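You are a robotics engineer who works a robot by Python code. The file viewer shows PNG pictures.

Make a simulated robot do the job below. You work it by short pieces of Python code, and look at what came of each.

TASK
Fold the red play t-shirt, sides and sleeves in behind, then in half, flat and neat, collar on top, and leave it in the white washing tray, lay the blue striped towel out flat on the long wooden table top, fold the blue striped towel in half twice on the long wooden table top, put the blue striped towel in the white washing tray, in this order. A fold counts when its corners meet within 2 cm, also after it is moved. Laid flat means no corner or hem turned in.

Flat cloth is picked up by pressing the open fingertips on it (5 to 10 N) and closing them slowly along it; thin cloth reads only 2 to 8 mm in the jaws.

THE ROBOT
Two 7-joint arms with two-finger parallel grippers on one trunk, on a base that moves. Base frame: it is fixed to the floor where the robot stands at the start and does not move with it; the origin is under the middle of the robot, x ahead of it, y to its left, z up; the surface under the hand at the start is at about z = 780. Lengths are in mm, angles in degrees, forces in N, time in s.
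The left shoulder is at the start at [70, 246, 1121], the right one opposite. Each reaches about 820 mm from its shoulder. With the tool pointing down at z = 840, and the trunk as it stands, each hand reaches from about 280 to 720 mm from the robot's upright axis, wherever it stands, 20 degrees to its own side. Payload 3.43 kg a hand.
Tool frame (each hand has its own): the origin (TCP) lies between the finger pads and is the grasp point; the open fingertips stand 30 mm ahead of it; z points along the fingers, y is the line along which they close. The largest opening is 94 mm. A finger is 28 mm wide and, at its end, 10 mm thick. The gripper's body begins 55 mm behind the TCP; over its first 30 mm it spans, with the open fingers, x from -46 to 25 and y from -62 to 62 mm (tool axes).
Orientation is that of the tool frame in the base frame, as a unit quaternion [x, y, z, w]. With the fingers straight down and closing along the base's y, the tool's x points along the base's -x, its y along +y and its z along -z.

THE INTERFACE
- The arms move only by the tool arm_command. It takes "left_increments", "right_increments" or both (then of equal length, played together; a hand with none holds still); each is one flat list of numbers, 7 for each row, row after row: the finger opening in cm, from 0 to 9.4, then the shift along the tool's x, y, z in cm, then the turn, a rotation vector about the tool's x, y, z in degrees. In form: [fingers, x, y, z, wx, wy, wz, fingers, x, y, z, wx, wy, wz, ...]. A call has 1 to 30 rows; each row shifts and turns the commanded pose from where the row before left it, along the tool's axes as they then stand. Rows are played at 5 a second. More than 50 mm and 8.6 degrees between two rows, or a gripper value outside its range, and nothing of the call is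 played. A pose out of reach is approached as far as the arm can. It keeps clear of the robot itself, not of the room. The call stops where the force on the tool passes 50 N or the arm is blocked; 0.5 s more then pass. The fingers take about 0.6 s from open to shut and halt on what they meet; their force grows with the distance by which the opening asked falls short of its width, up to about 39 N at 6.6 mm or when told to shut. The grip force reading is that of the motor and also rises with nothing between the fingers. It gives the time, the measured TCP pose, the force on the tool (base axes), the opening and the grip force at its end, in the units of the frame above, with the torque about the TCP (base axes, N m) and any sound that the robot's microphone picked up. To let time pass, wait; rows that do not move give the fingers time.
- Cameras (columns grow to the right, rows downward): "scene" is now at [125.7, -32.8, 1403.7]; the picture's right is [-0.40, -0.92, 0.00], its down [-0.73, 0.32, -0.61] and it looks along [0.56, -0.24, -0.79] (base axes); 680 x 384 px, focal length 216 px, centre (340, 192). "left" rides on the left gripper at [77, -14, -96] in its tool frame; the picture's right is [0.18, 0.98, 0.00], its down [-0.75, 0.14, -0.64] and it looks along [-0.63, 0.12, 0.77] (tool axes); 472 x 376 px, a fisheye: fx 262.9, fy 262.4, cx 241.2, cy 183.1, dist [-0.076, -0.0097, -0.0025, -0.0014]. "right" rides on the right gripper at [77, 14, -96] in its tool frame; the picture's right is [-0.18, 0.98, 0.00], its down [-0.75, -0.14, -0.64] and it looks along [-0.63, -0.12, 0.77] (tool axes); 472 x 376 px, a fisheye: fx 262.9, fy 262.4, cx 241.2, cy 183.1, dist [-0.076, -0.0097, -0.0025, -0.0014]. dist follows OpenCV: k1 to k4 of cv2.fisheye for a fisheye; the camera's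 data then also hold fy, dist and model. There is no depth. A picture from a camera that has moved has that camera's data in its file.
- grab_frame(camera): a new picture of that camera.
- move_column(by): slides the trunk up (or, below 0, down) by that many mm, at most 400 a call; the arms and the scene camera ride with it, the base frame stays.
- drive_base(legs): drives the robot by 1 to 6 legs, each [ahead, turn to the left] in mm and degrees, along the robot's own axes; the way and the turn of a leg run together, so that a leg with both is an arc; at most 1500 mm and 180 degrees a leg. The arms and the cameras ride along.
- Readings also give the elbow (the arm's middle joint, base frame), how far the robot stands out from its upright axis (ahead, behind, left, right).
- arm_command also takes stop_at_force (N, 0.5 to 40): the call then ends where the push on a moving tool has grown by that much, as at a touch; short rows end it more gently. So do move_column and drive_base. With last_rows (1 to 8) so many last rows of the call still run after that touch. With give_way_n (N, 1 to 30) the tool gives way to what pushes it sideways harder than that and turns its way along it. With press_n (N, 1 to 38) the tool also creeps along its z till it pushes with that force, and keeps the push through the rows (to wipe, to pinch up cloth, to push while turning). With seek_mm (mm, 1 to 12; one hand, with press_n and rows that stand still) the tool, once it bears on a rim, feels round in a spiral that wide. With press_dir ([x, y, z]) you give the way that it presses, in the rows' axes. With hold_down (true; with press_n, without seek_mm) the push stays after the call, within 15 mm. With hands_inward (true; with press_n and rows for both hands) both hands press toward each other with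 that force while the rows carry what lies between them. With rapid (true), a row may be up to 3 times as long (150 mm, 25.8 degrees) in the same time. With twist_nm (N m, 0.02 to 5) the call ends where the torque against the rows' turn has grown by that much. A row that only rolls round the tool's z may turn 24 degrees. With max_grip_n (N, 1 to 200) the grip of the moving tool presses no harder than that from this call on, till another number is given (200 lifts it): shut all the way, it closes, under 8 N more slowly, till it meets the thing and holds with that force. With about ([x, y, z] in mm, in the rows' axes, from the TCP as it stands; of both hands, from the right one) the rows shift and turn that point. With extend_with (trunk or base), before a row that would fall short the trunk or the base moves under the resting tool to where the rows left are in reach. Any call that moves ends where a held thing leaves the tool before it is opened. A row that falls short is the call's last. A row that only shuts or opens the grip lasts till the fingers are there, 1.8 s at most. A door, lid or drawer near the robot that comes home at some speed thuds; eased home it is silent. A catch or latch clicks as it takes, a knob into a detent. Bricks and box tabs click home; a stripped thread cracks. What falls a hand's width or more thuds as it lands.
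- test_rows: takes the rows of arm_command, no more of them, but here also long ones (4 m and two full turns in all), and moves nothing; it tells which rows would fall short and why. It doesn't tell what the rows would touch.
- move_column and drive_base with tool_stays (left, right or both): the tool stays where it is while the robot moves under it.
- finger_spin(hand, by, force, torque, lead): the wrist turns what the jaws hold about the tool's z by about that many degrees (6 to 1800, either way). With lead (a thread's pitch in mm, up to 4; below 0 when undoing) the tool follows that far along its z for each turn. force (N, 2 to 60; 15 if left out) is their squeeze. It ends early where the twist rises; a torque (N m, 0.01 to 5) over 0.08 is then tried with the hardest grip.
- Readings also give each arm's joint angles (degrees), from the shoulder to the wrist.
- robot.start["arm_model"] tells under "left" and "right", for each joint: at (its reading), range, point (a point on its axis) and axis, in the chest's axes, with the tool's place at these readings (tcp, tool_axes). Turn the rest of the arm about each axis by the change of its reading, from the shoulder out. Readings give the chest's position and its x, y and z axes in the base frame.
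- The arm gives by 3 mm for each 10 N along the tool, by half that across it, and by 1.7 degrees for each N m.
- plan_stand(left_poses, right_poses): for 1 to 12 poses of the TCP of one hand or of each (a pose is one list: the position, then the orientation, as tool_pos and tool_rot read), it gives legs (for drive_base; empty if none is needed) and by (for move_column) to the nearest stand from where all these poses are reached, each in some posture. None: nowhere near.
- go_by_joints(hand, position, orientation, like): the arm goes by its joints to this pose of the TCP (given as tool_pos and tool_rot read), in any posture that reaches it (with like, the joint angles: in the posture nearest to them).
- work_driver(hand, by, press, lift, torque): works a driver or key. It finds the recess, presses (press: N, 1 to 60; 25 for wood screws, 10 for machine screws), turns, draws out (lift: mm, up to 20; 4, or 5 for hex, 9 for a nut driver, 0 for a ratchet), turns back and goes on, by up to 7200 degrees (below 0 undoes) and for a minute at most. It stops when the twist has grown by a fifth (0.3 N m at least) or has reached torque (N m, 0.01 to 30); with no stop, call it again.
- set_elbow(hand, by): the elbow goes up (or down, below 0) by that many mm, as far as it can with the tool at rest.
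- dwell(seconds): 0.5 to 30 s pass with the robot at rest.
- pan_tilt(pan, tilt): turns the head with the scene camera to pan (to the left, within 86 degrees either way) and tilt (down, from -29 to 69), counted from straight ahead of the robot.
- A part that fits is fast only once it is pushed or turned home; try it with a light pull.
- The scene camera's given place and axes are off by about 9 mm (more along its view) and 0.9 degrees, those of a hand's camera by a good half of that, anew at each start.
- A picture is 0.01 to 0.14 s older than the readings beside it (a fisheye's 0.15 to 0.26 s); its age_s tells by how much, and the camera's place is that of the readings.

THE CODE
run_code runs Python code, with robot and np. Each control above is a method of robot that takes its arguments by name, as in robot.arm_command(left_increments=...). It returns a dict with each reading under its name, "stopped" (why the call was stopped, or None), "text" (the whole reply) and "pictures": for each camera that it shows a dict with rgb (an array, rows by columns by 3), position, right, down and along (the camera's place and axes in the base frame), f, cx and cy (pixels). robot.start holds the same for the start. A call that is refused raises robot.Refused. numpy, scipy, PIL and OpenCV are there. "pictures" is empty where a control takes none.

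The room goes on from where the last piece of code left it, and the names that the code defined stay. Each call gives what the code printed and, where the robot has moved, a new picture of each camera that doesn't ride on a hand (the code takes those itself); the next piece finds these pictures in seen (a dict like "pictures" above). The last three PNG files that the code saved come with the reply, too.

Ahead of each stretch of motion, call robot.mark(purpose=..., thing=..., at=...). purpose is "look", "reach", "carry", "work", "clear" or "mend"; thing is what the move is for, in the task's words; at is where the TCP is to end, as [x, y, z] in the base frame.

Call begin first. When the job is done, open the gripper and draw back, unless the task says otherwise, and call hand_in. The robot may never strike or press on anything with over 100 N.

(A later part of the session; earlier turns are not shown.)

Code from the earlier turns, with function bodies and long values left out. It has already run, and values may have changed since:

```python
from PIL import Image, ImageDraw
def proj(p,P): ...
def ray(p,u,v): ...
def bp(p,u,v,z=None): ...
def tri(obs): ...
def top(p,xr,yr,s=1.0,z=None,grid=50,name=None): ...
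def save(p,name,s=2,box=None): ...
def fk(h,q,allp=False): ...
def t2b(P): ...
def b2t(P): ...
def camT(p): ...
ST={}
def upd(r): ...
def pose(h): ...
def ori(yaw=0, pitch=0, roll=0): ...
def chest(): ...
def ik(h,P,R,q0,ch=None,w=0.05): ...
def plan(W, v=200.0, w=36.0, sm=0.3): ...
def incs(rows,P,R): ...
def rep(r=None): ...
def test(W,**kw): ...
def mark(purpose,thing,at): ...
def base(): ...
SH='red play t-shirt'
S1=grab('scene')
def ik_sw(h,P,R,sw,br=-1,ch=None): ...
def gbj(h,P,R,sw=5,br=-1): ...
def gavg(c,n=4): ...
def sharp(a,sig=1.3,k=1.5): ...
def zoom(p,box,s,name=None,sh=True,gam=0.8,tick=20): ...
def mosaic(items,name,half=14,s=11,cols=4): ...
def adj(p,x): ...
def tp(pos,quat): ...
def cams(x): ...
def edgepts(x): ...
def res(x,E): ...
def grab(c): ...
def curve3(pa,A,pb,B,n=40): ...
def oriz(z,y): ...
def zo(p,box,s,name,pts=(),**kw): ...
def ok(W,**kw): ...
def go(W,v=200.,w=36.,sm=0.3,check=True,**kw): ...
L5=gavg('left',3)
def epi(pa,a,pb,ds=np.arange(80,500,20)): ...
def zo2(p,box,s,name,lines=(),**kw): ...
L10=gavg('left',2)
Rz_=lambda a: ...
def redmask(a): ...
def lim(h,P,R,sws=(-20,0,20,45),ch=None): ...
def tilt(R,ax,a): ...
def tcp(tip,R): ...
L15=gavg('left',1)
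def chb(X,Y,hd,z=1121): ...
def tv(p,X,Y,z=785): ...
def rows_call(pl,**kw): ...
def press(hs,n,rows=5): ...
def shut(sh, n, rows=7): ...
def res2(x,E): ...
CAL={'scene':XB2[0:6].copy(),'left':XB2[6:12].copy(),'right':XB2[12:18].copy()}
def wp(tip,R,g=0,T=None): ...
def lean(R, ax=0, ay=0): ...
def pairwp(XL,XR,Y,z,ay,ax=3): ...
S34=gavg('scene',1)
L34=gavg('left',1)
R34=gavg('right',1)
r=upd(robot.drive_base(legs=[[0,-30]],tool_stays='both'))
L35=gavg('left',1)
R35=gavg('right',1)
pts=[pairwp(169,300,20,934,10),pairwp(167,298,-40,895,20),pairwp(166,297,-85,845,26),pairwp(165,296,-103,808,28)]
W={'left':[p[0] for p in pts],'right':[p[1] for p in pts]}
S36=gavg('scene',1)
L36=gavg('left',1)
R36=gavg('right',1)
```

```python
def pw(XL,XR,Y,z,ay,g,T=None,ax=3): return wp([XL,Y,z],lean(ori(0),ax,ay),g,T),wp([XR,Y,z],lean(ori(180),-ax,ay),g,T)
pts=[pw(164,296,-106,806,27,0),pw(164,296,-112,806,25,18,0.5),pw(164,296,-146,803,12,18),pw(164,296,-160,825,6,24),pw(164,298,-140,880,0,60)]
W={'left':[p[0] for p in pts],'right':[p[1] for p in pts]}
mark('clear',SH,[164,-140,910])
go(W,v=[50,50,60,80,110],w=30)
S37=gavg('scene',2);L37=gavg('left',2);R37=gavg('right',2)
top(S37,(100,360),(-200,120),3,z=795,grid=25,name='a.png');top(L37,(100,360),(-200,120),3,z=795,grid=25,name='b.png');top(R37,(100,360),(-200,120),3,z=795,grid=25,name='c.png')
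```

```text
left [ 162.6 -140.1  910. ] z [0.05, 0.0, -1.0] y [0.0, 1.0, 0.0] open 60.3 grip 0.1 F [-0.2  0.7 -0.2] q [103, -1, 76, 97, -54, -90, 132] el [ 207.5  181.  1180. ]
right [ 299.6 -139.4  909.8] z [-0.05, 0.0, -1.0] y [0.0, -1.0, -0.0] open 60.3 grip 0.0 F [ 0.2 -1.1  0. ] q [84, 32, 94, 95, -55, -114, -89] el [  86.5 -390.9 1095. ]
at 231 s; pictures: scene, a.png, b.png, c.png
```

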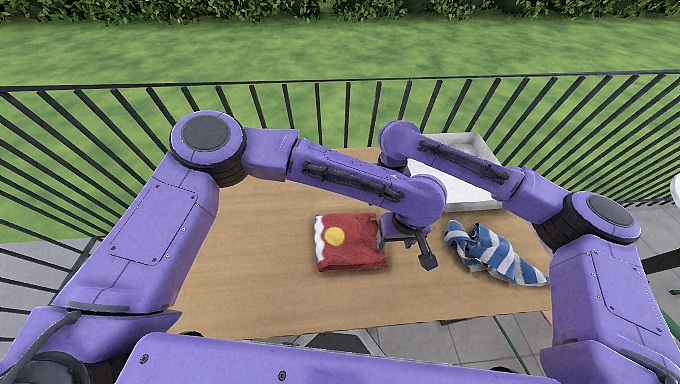

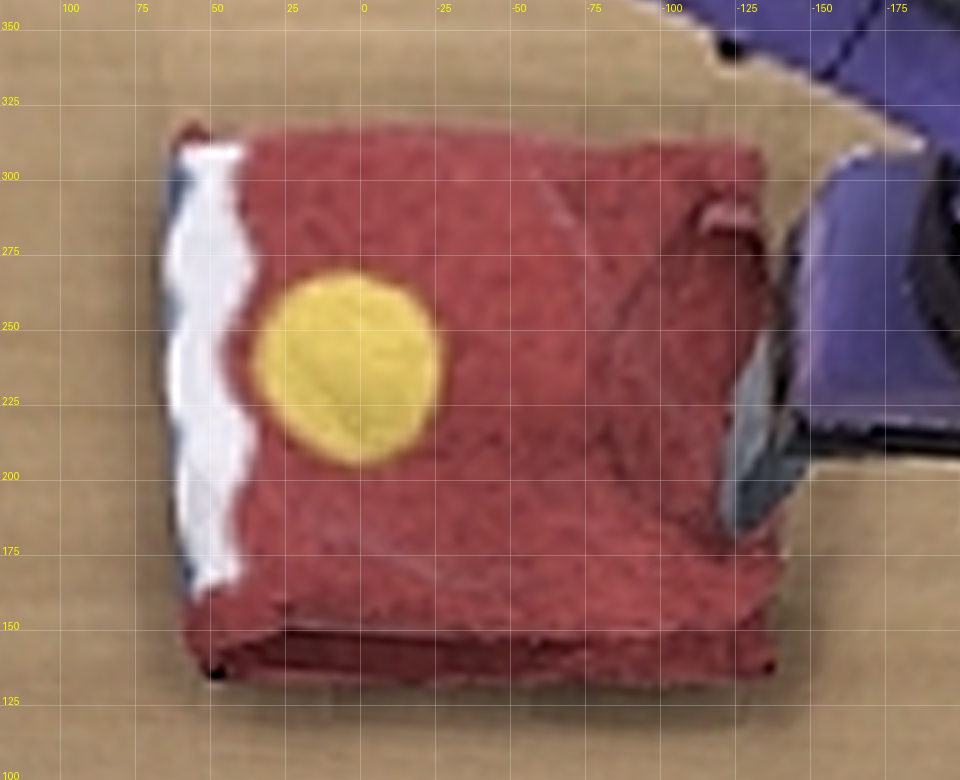

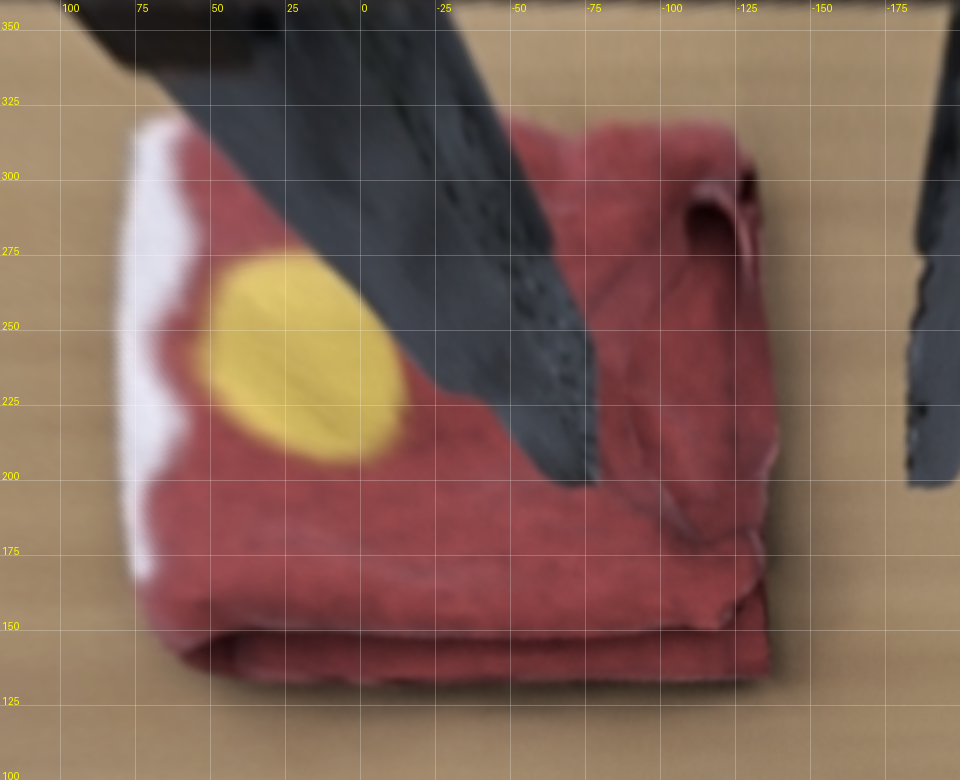

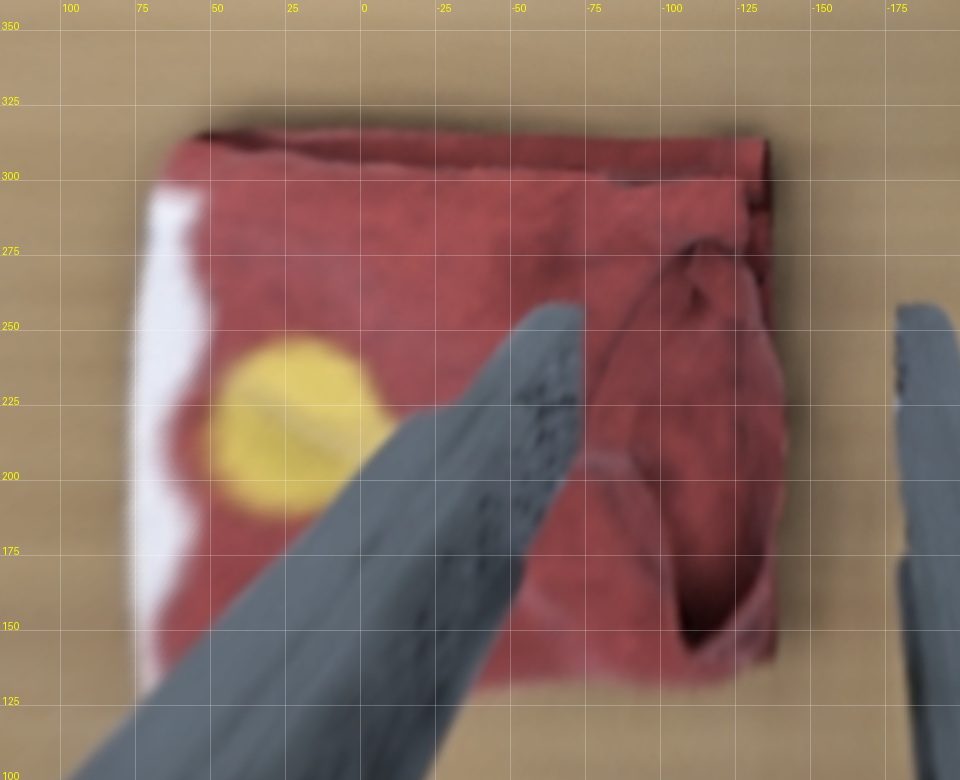

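```python
pts=[pw(163,297,-122,835,8,56,ax=1),pw(163,297,-116,791,11,56,ax=1)]
W={'left':[p[0] for p in pts],'right':[p[1] for p in pts]}
mark('reach',SH,[163,-121,817])
go(W,v=[100,60],w=30,quiet=True)
press(['left','right'],8,rows=8)
L38=gavg('left',1);R38=gavg('right',1); zoom(L38,(120,40,360,230),4,'b.png',gam=0.65);zoom(R38,(110,40,350,230),4,'c.png',gam=0.65)
for h in('left','right'):
    P,R=pose(h); print([P+R@[0,s*28,30] for s in(1,-1)],ST[h+'_moment'])
```

```text
left [ 162.  -120.5  817. ] z [0.02, 0.18, -0.98] y [-0.0, 0.98, 0.18] open 57.3 grip 0.1 F [1.5 0.3 8.1] q [96, -8, 66, 88, -54, -91, 130] el [ 201.7  149.7 1137. ]
right [ 297.9 -120.8  816.5] z [-0.01, 0.18, -0.98] y [0.01, -0.98, -0.18] open 57.0 grip 0.1 F [-0.4 -0.2  7.2] q [69, 33, 97, 94, -72, -95, -102] el [  66.7 -394.1 1031. ]
[array([162.4, -87.4, 792.7]), array([ 162.6, -142.4,  782.4])] [-0.26, 0.07, 0.08]
[array([ 297.6, -142.9,  781.9]), array([297.4, -87.9, 792.1])] [-0.23, 0.07, 0.04]
at 237 s; pictures: scene, b.png, c.png
```

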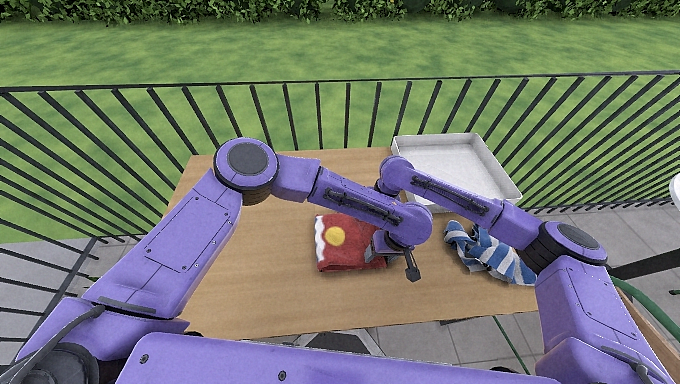

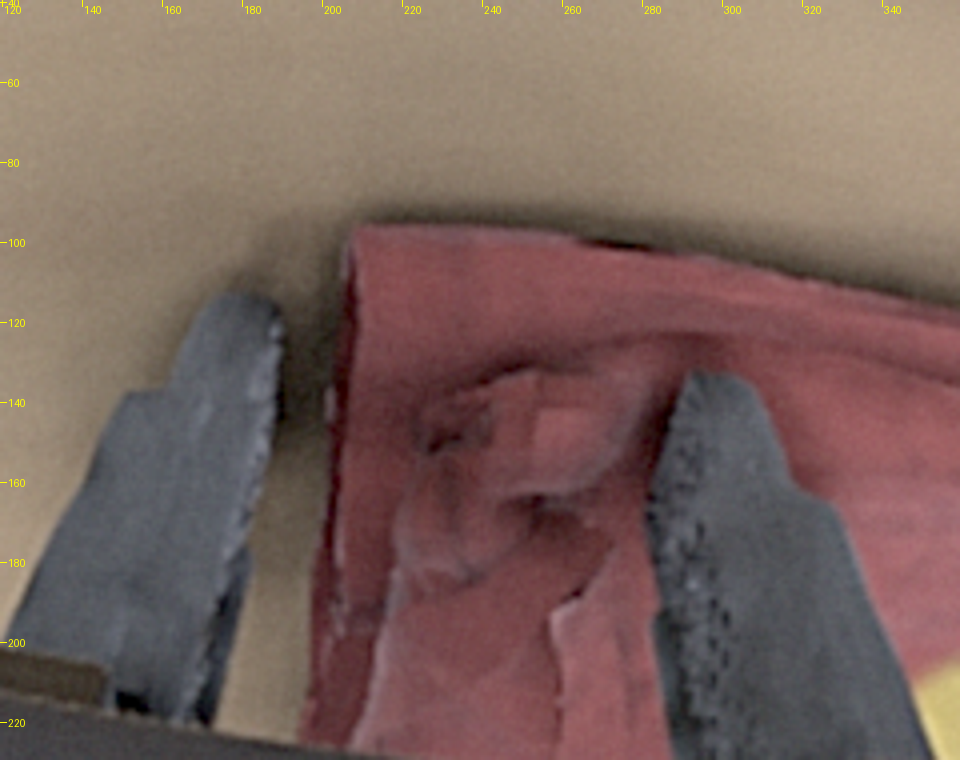

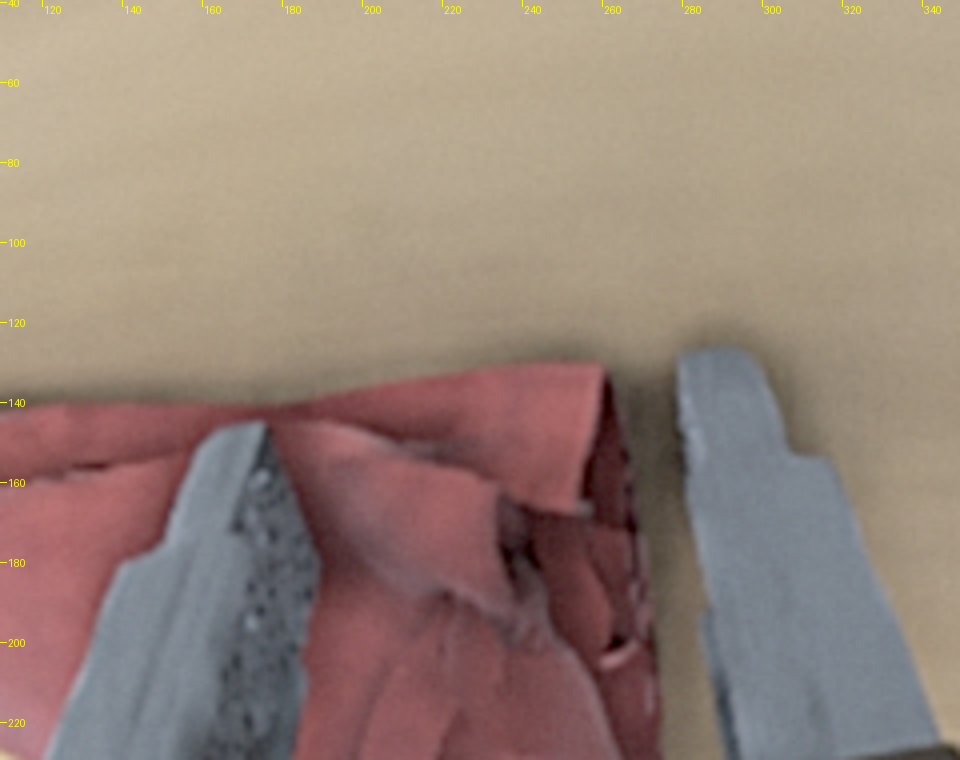

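```python
def gather(spec,gs,ths,zin,zo_=782.4,pn=7):
    # spec: hand -> (inner finger xy, unit vector n from outer to inner finger, base orientation)
    pl={}
    for h,(pin,n,R0) in spec.items():
        n=np.array(n,float); rows=[]
        for g,th,gc in zip(gs,ths,[max(g,GMIN) for g in gs]):
            R=tilt(R0,np.cross([0,0,-1.],n),th); s,c=np.sin(np.radians(th)),np.cos(np.radians(th))
            zi=max(zin,zo_+gc*s); tip=np.r_[np.array(pin)-n[:2]*gc/2*c,zi-gc/2*s]
            rows.append((tip-30*R[:,2],R,g))
        pl[h]=rows
    r=rows_call(pl,**({'press_n':pn} if pn else {})); rep(r); return r
GMIN=12
gather({'left':((162.4,-87.4),(0,1,0),lean(ori(0),1)),'right':((297.4,-87.9),(0,1,0),lean(ori(180),-1))},
       [51,45,39,33,27,21,15,8,0,0,0,0],[11,12,13.5,15.5,18,20,20,20,20,20,20,20],790.3)
L38=gavg('left',1);R38=gavg('right',1); zoom(L38,(120,40,360,230),4,'b.png',gam=0.65);zoom(R38,(110,40,350,230),4,'c.png',gam=0.65)
```

```text
left [ 161.3 -104.4  817.5] z [0.02, 0.35, -0.94] y [-0.0, 0.94, 0.35] open 7.8 grip 35.3 F [ 0.3 -1.2  6.8] q [98, -13, 62, 84, -44, -99, 131] el [ 190.1  127.1 1146. ]
right [ 297.2 -104.4  816.1] z [-0.02, 0.36, -0.93] y [-0.01, -0.93, -0.36] open 8.7 grip 18.3 F [-0.6 -1.9  7.2] q [65, 35, 101, 94, -70, -87, -110] el [  56.8 -399.3 1019. ]
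at 244 s; pictures: scene, b.png, c.png
```

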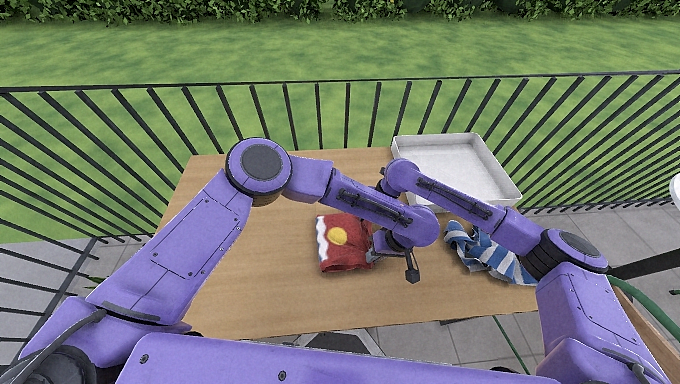

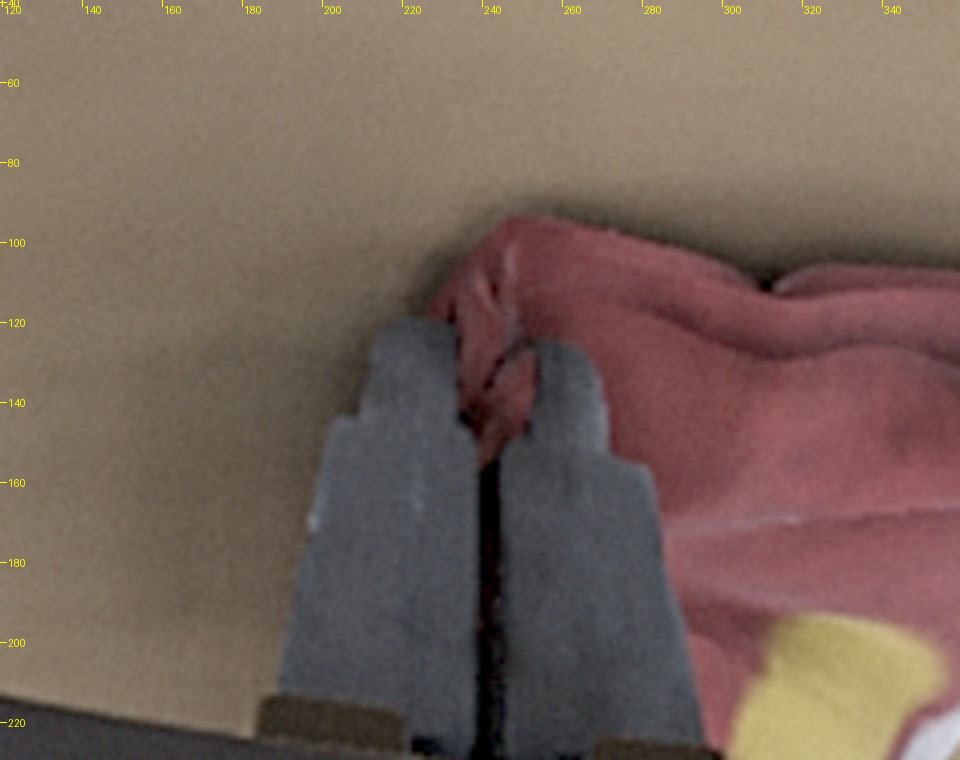

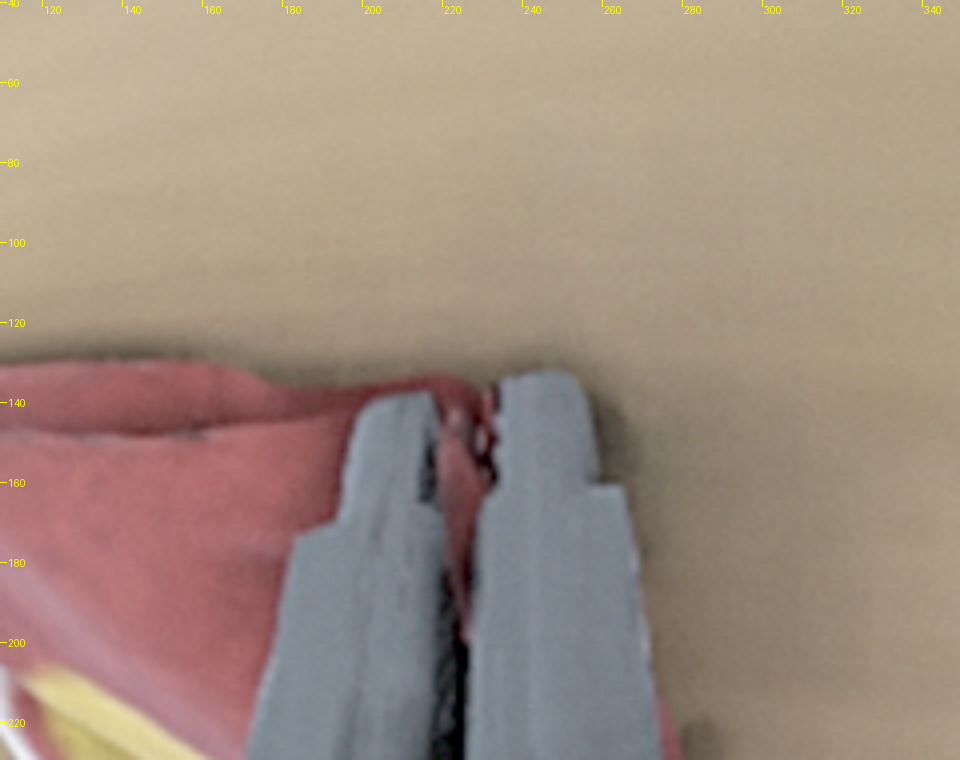

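```python
S38=gavg('scene',2); top(S38,(100,360),(-200,120),3,z=795,grid=25,name='a.png')
pts=[pw(162,297,-90,800,19,0,0.5,ax=1),pw(162,297,-65,850,12,0,ax=2)]
W={'left':[p[0] for p in pts],'right':[p[1] for p in pts]}
mark('carry',SH,[162,-70,880])
go(W,v=[40,70],w=30)
L39=gavg('left',1);R39=gavg('right',1); zoom(L39,(100,20,400,240),3.4,'b.png',gam=0.65);zoom(R39,(70,20,370,240),3.4,'c.png',gam=0.65)
```

```text
left [162.3 -70.3 876.4] z [0.03, 0.21, -0.98] y [0.0, 0.98, 0.21] open 7.2 grip 33.5 F [ 0.1  0.3 -1.2] q [106, 1, 68, 102, -48, -94, 132] el [ 208.3  194.9 1193. ]
right [298.6 -70.6 876.7] z [-0.04, 0.2, -0.98] y [0.0, -0.98, -0.2] open 7.8 grip 14.7 F [0.1 0.1 0.4] q [76, 27, 97, 94, -63, -100, -94] el [  94.5 -369.5 1062. ]
at 247 s; pictures: scene, a.png, b.png, c.png
```

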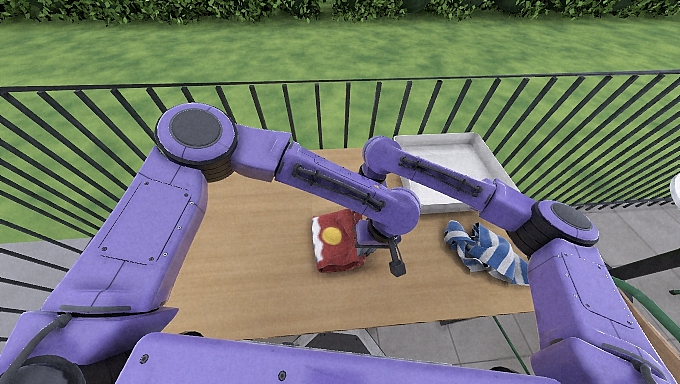

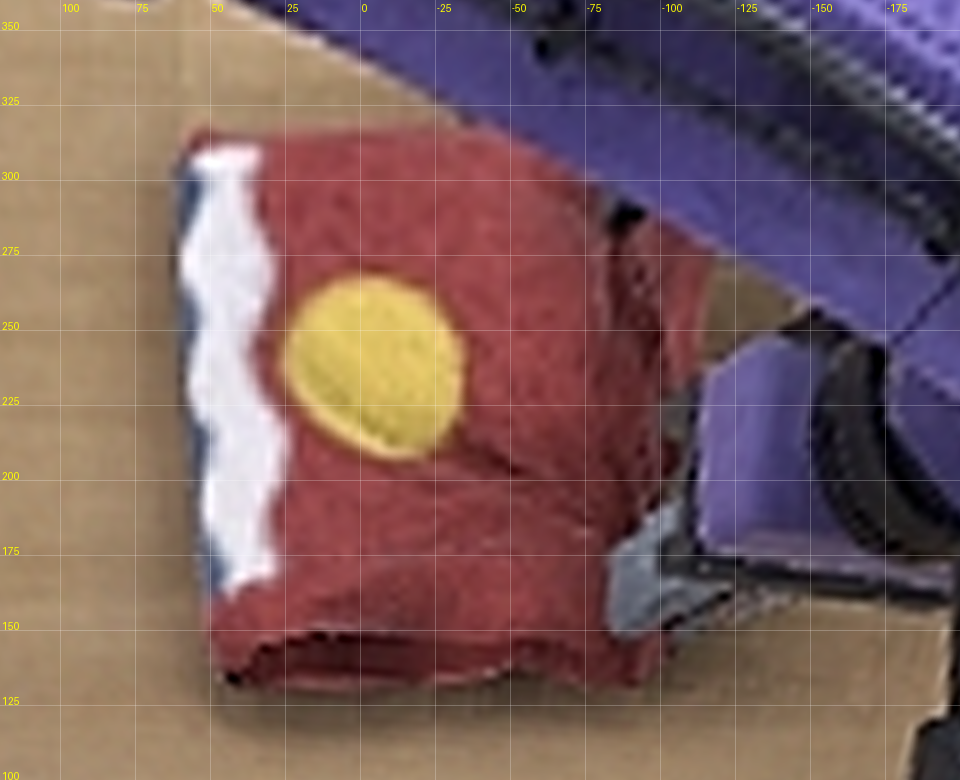

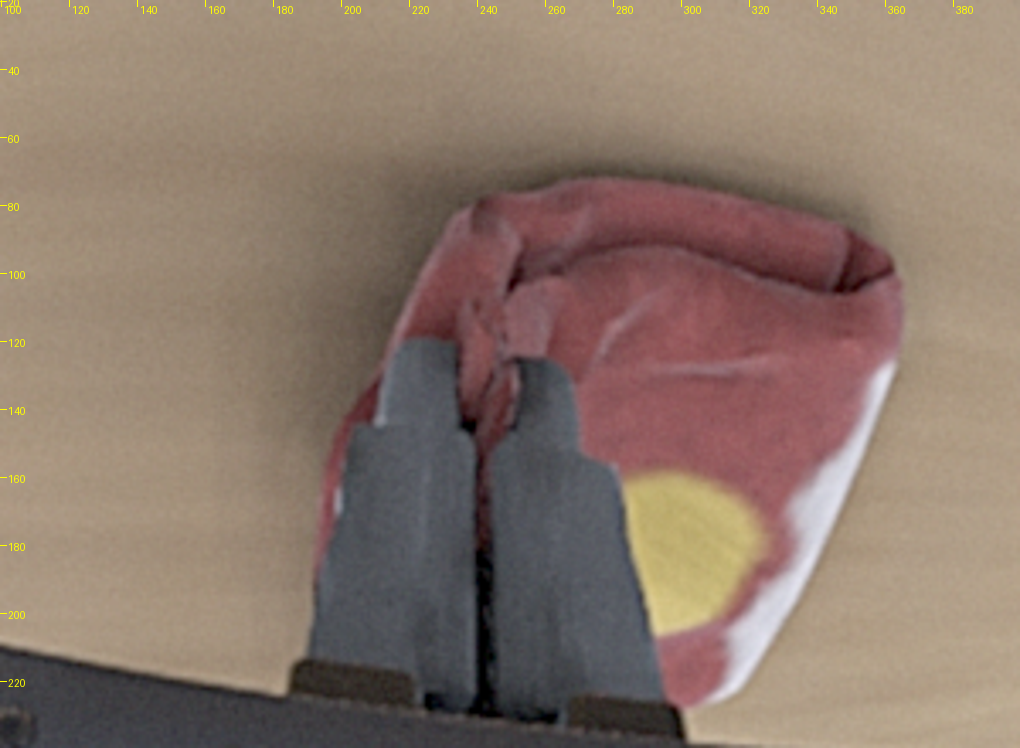

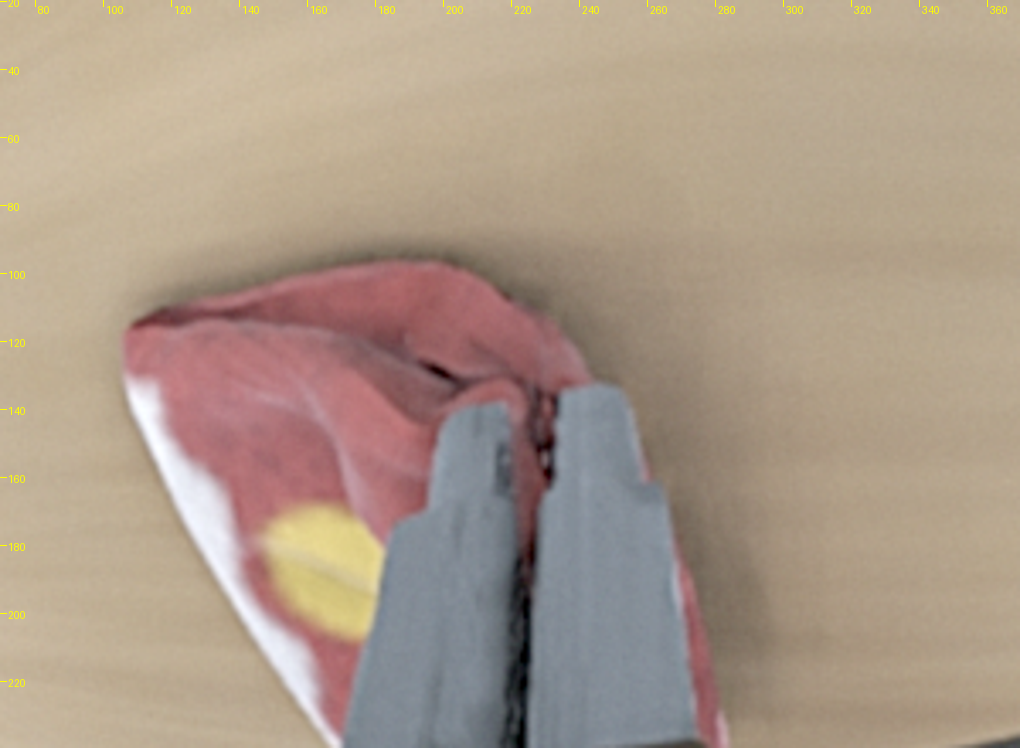

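```python
S1c=adj(S1,CAL['scene'])
print('right leg foot',bp(S1c,452,334,0),'left leg foot',bp(S1c,257,313,0))
print('chair',[bp(S1c,u,v,z).round() for u,v,z in((564,338,450),(590,383,450),(511,338,0),(526,383,0))])
print('base front',[bp(S1c,u,v,z).round() for z in(150,250) for u,v in((318,319),(361,322),(385,356),(293,344))])
top(S1c,(-500,500),(-1300,700),0.6,z=0,grid=100,name='a.png'); top(S39:=gavg('scene',1),(-500,500),(-1300,700),0.6,z=450,grid=100,name='b.png')
zoom(L15,(290,90,472,260),5,'c.png')
```

```text
right leg foot [  50.6 -581.5    0. ] left leg foot [ 44.4 510.7   0. ]
chair [array([  35., -796.,  450.]), array([ -89., -819.,  450.]), array([  63., -899.,   -0.]), array([-121., -904.,    0.])]
base front [array([ 35., 147., 150.]), array([ 43., -70., 150.]), array([ -82., -186.,  150.]), array([-79., 249., 150.]), array([ 25., 138., 250.]), array([ 33., -61., 250.]), array([ -82., -168.,  250.]), array([-79., 232., 250.])]
at 247 s; pictures: a.png, b.png, c.png
```

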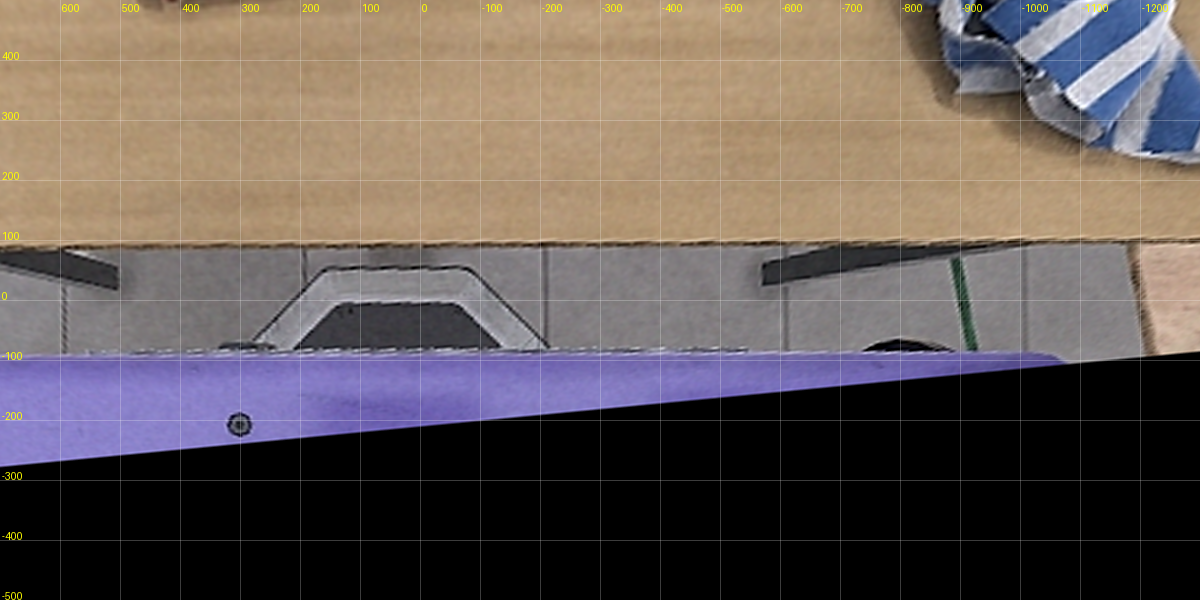

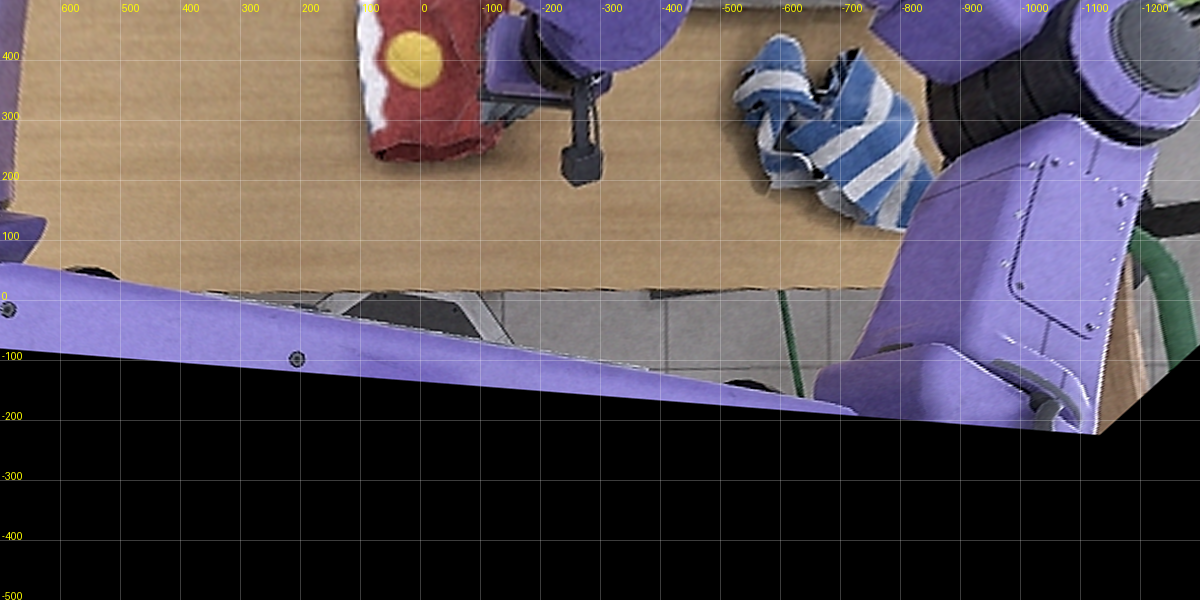

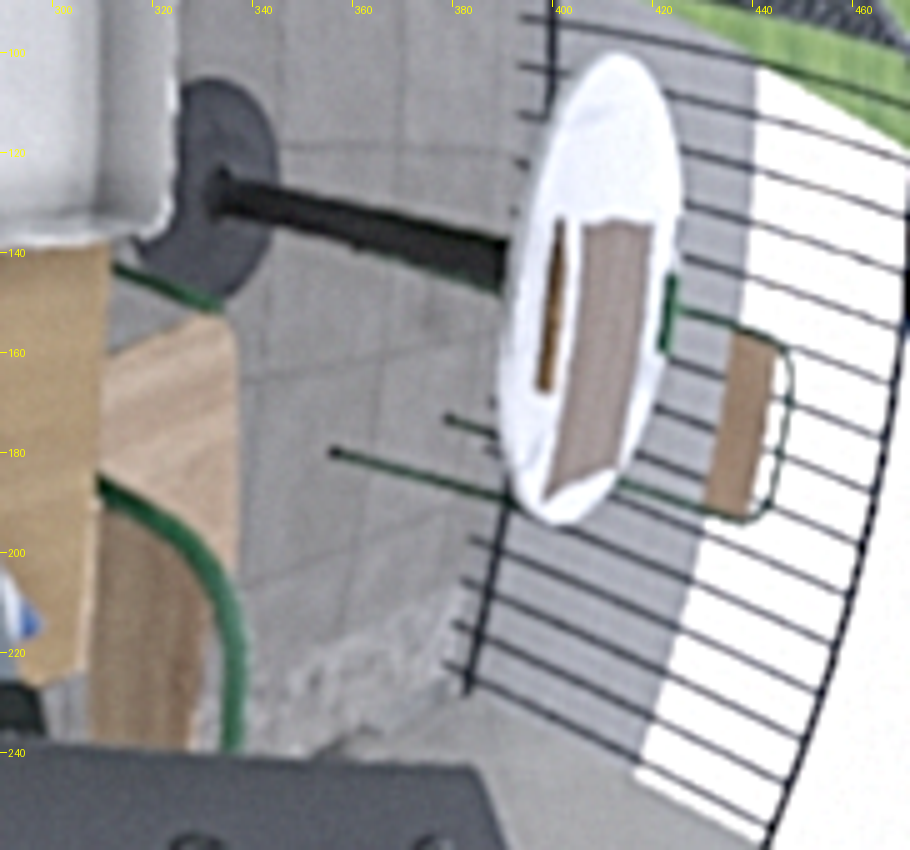

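```python
a=zoom(L10,(90,60,260,220),4,gam=0.8);b=zoom(L5,(60,30,230,190),4,gam=0.8);c=zoom(S1c,(510,224,680,384),4);d=zoom(S39,(510,224,680,384),4)
M=Image.new('RGB',(1360,1280))
for i,im in enumerate((a,b,c,d)): M.paste(im,((i%2)*680,(i//2)*640))
M.save('a.png')
```

```text
at 247 s; pictures: a.png
```

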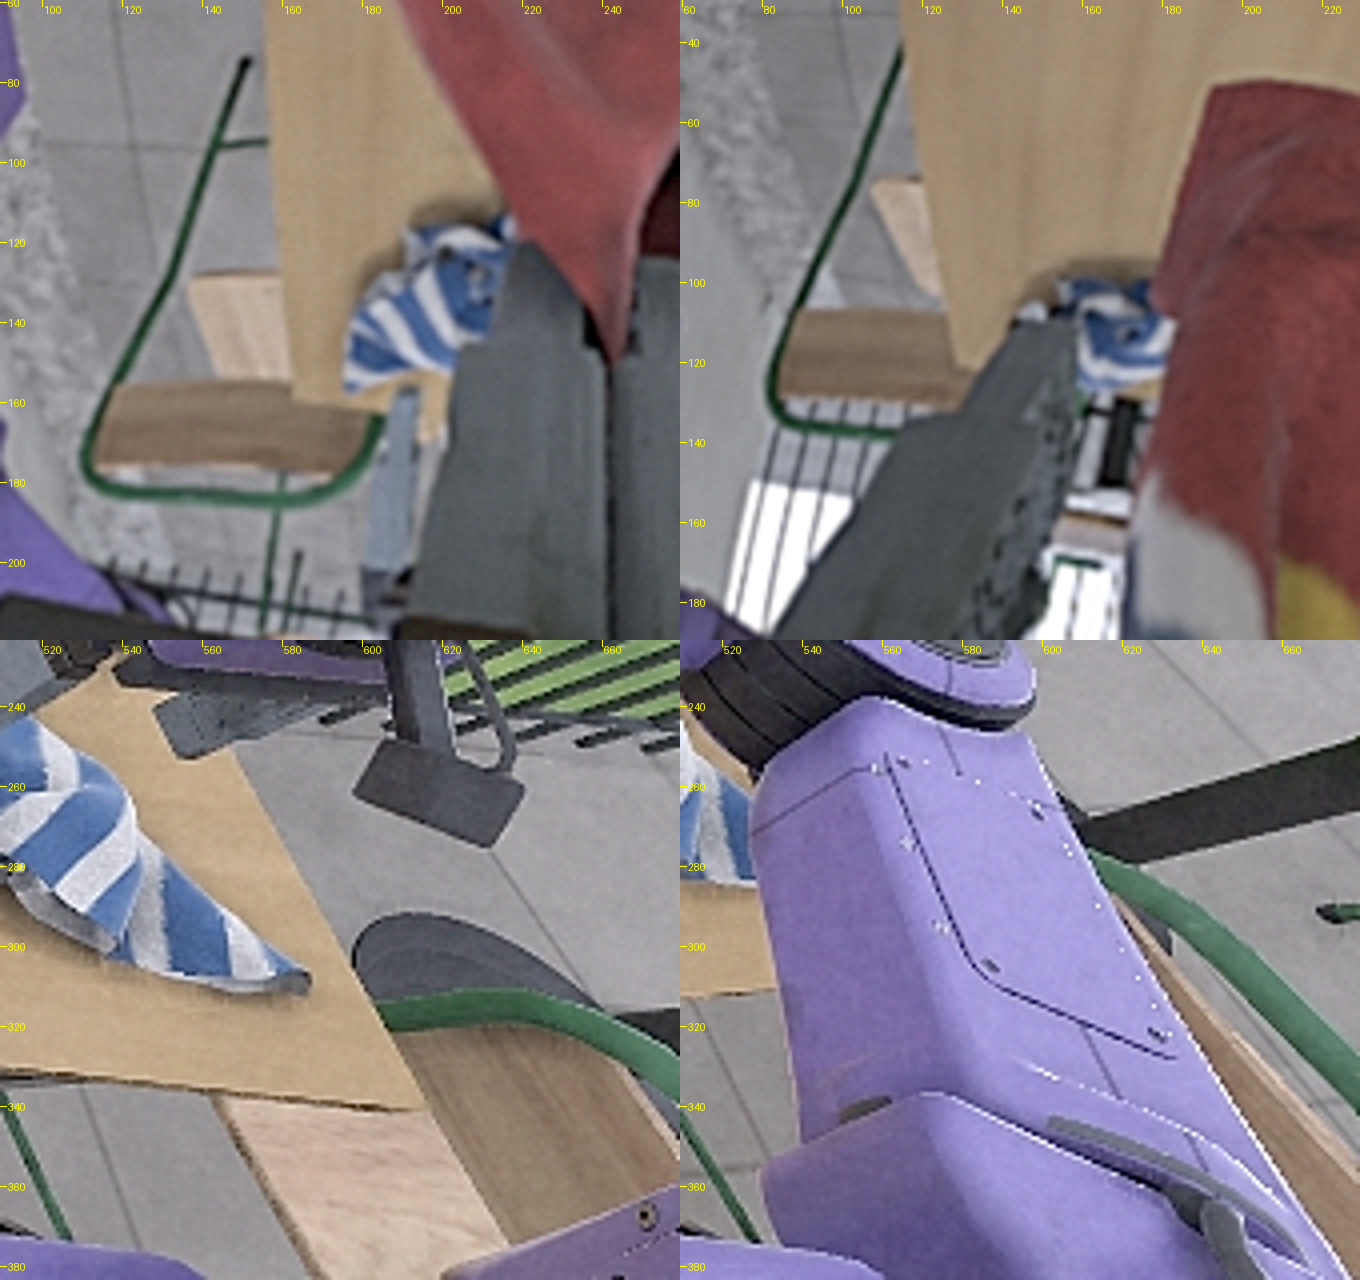

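```python
print('slat low',tri([(L10,119,155),(L5,90,107)]),'\nslat top',tri([(L10,112,176),(L5,83,128)]),'\nframe top',tri([(L10,120,182),(L5,92,136)]),'\nseat',tri([(L10,137,128),(L5,108,74)]),'\nfoot',bp(L10,151,74,0))
print([bp(L10,u,v,z).round() for z in(820,850) for u,v in((120,182),(165,183))],[bp(S1c,u,v,z).round() for z in(820,850) for u,v in((650,318),(678,334))])
```

```text
slat low (array([-258.2, -781.7,  687.7]), [2.5073888483374223, 2.5073888483372904]) 
slat top (array([-269.7, -812.4,  789.5]), [0.9667238956254285, 0.9667238956255076]) 
frame top (array([-198.3, -774.4,  833.4]), [5.638525922860376, 5.638525922860423]) 
seat (array([-246. , -837.9,  457.9]), [1.3936759526296705, 1.39367595262963]) 
foot [-311.  -801.7    0. ]
[array([-215., -801.,  820.]), array([   7., -746.,  820.]), array([-192., -745.,  850.]), array([  18., -693.,  850.])] [array([  51., -701.,  820.]), array([  23., -742.,  820.]), array([  44., -663.,  850.]), array([  17., -702.,  850.])]
at 247 s; pictures: none, as the robot has not moved
```

```python
def pair(c,z,face,sep,pitch,g=0,T=None,ax=3):
    # tips either side of centre c; face = direction (deg) the fingers lean to; left hand on the left of it
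    f=np.radians(face); l=np.array([-np.sin(f),np.cos(f),0]); c=np.r_[c,z]
    RL=Rz_(face)@lean(lean(ori(-90),0,-ax),pitch); RR=Rz_(face)@lean(lean(ori(90),0,ax),pitch)
    return wp(c+l*sep/2,RL,g,T),wp(c-l*sep/2,RR,g,T)
def PW(pts): return {'left':[p[0] for p in pts],'right':[p[1] for p in pts]}
print(pair((229.5,-65),850,90,135,12)[0][1],pose('left')[1])
pts=[pair((231,-25),915,90,135,6),pair((236,10),975,84,135,3),pair((270,20),1045,50,135,8),pair((310,0),1075,15,135,18)]
mark('carry',SH,[300,65,1100])
go(PW(pts),v=120,w=32)
S40=gavg('scene',1);L40=gavg('left',1);R40=gavg('right',1)
zoom(S40,(240,60,440,260),5,'a.png');zoom(L40,(100,0,400,240),3.4,'b.png',gam=0.65);zoom(R40,(70,0,370,240),3.4,'c.png',gam=0.65)
```

```text
[[-1.  -0.   0.1]
 [ 0.   1.   0.2]
 [-0.1  0.2 -1. ]] [[-1.   0.   0. ]
 [ 0.   1.   0.2]
 [-0.   0.2 -1. ]]
left [ 283.7   65.9 1102.4] z [0.31, 0.03, -0.95] y [0.92, 0.25, 0.3] open 6.9 grip 32.4 F [ 0.1  0.8 -0.9] q [111, 40, 97, 114, -41, -126, 54] el [ 184.2  385.6 1209. ]
right [ 318.3  -68.6 1103.5] z [0.29, 0.13, -0.95] y [-0.92, -0.25, -0.31] open 7.5 grip 13.4 F [ 0.6 -0.3 -0.2] q [116, 27, 87, 96, -48, -98, -16] el [  74.9 -367.3 1236. ]
at 253 s; pictures: scene, a.png, b.png, c.png
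```

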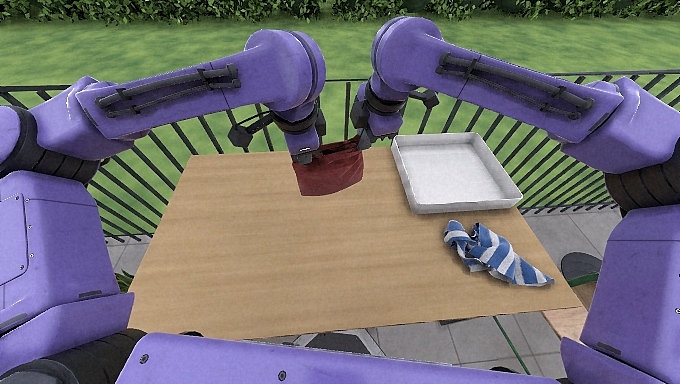

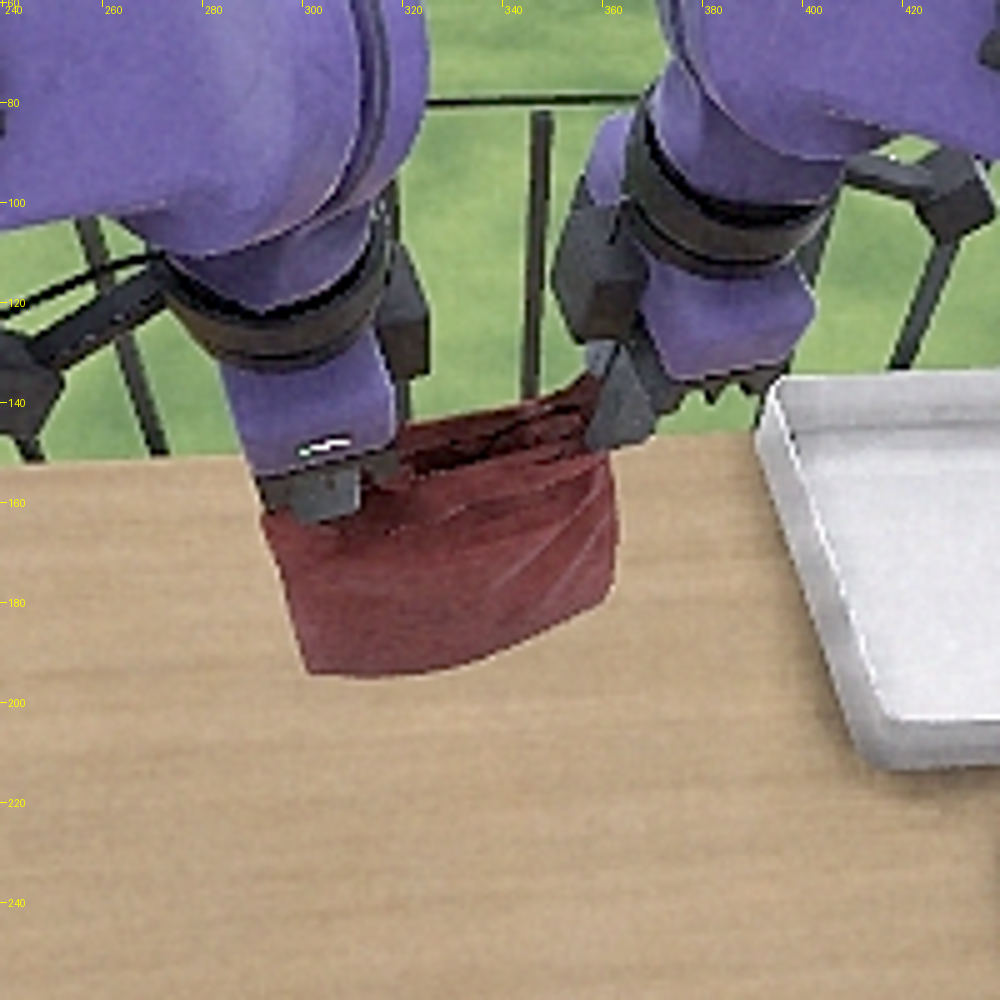

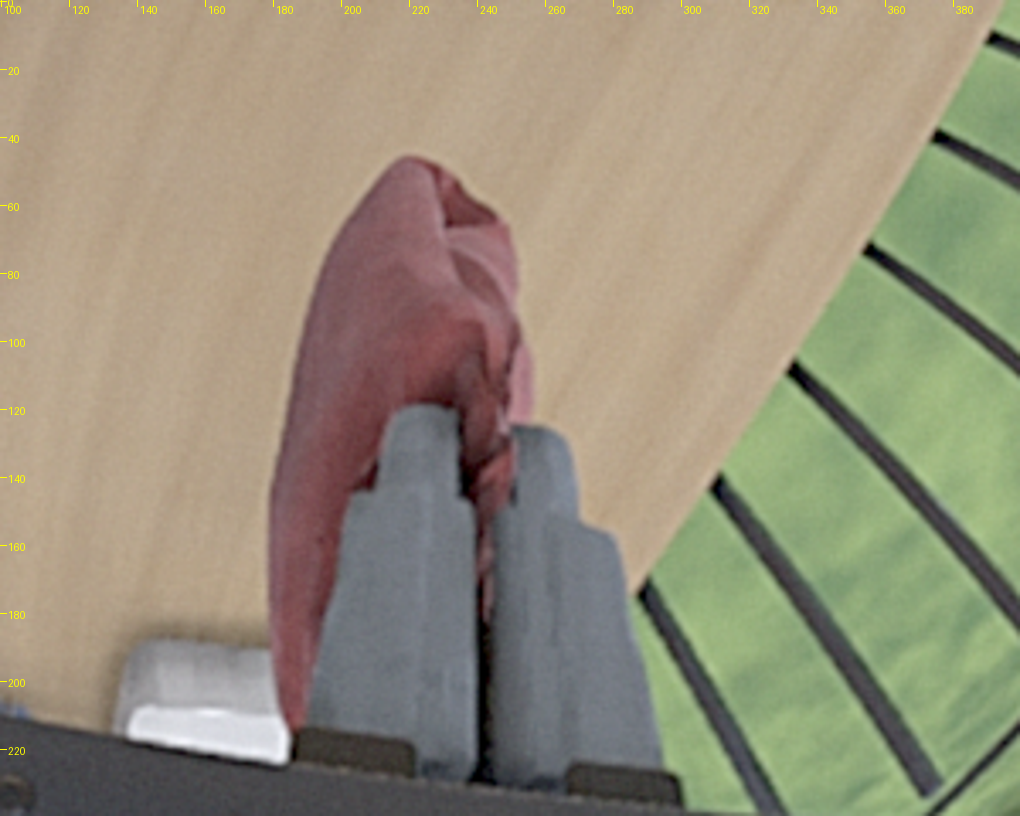

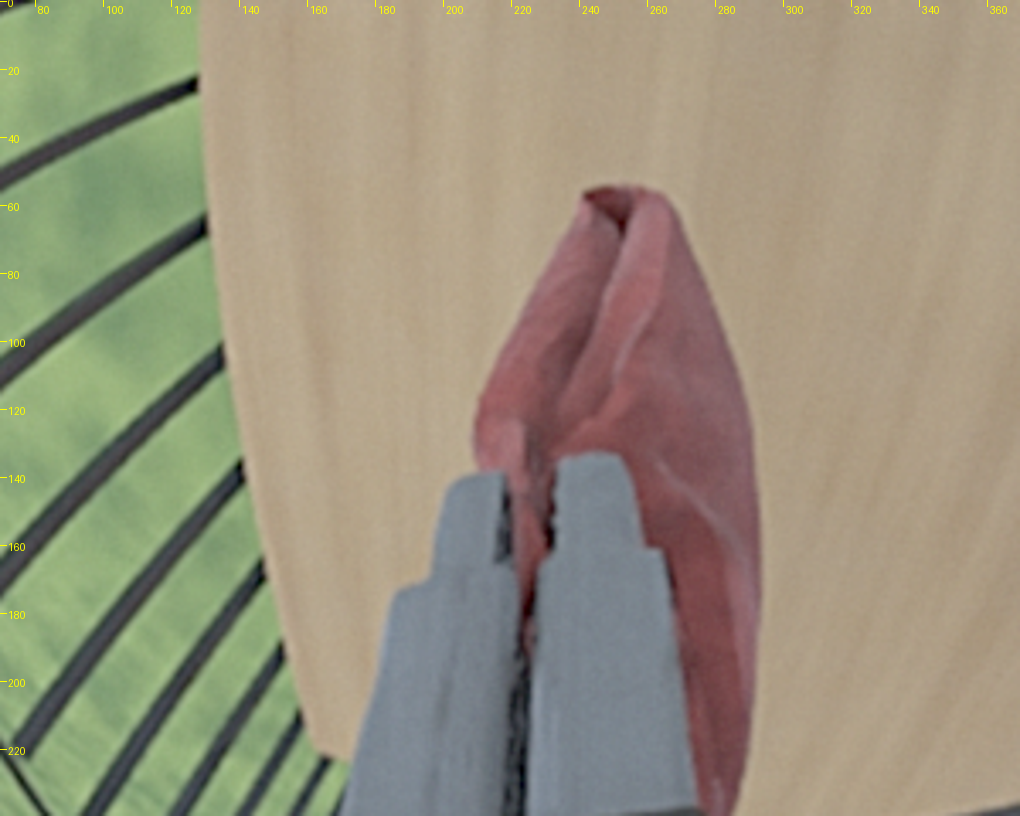

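```python
def simlegs(legs,start=None):
    (x,y),h=start or base(); out=[]
    for d,a in legs:
        for i in range(20):
            h+=a/40; x+=d/20*np.cos(np.radians(h)); y+=d/20*np.sin(np.radians(h)); h+=a/40
        out.append((round(x),round(y),round(h,1)))
    return out
legs=[[50,-78],[212,0],[60,63]]
print(simlegs(legs))
mark('carry',SH,[480,-450,1100])
r=upd(robot.drive_base(legs=legs)); rep(r); print(base())
S41=gavg('scene',1);L41=gavg('left',1);R41=gavg('right',1)
top(S41,(0,700),(-700,-100),1.5,z=843,grid=50,name='a.png');zoom(L41,(0,0,472,260),2.4,'b.png');zoom(R41,(0,0,472,260),2.4,'c.png')
```

```text
[(-145, 0, -87.7), (-136, -211, -87.7), (-104, -259, -24.7)]
left [ 360.5 -329.9 1101.9] z [0.31, -0.04, -0.95] y [0.95, 0.04, 0.31] open 6.9 grip 31.9 F [0.7 1.  0.1] q [111, 40, 96, 114, -41, -126, 53] el [ 334.     5.1 1210. ]
right [ 365.  -468.6 1103.8] z [0.31, 0.06, -0.95] y [-0.95, -0.04, -0.31] open 7.2 grip 13.5 F [ 0.5 -0.3 -0.4] q [116, 27, 87, 96, -47, -98, -16] el [  61.1 -705.5 1237. ]
(array([ -95.2, -257. ]), -22.500000000000004)
at 262 s; pictures: scene, a.png, b.png, c.png
```

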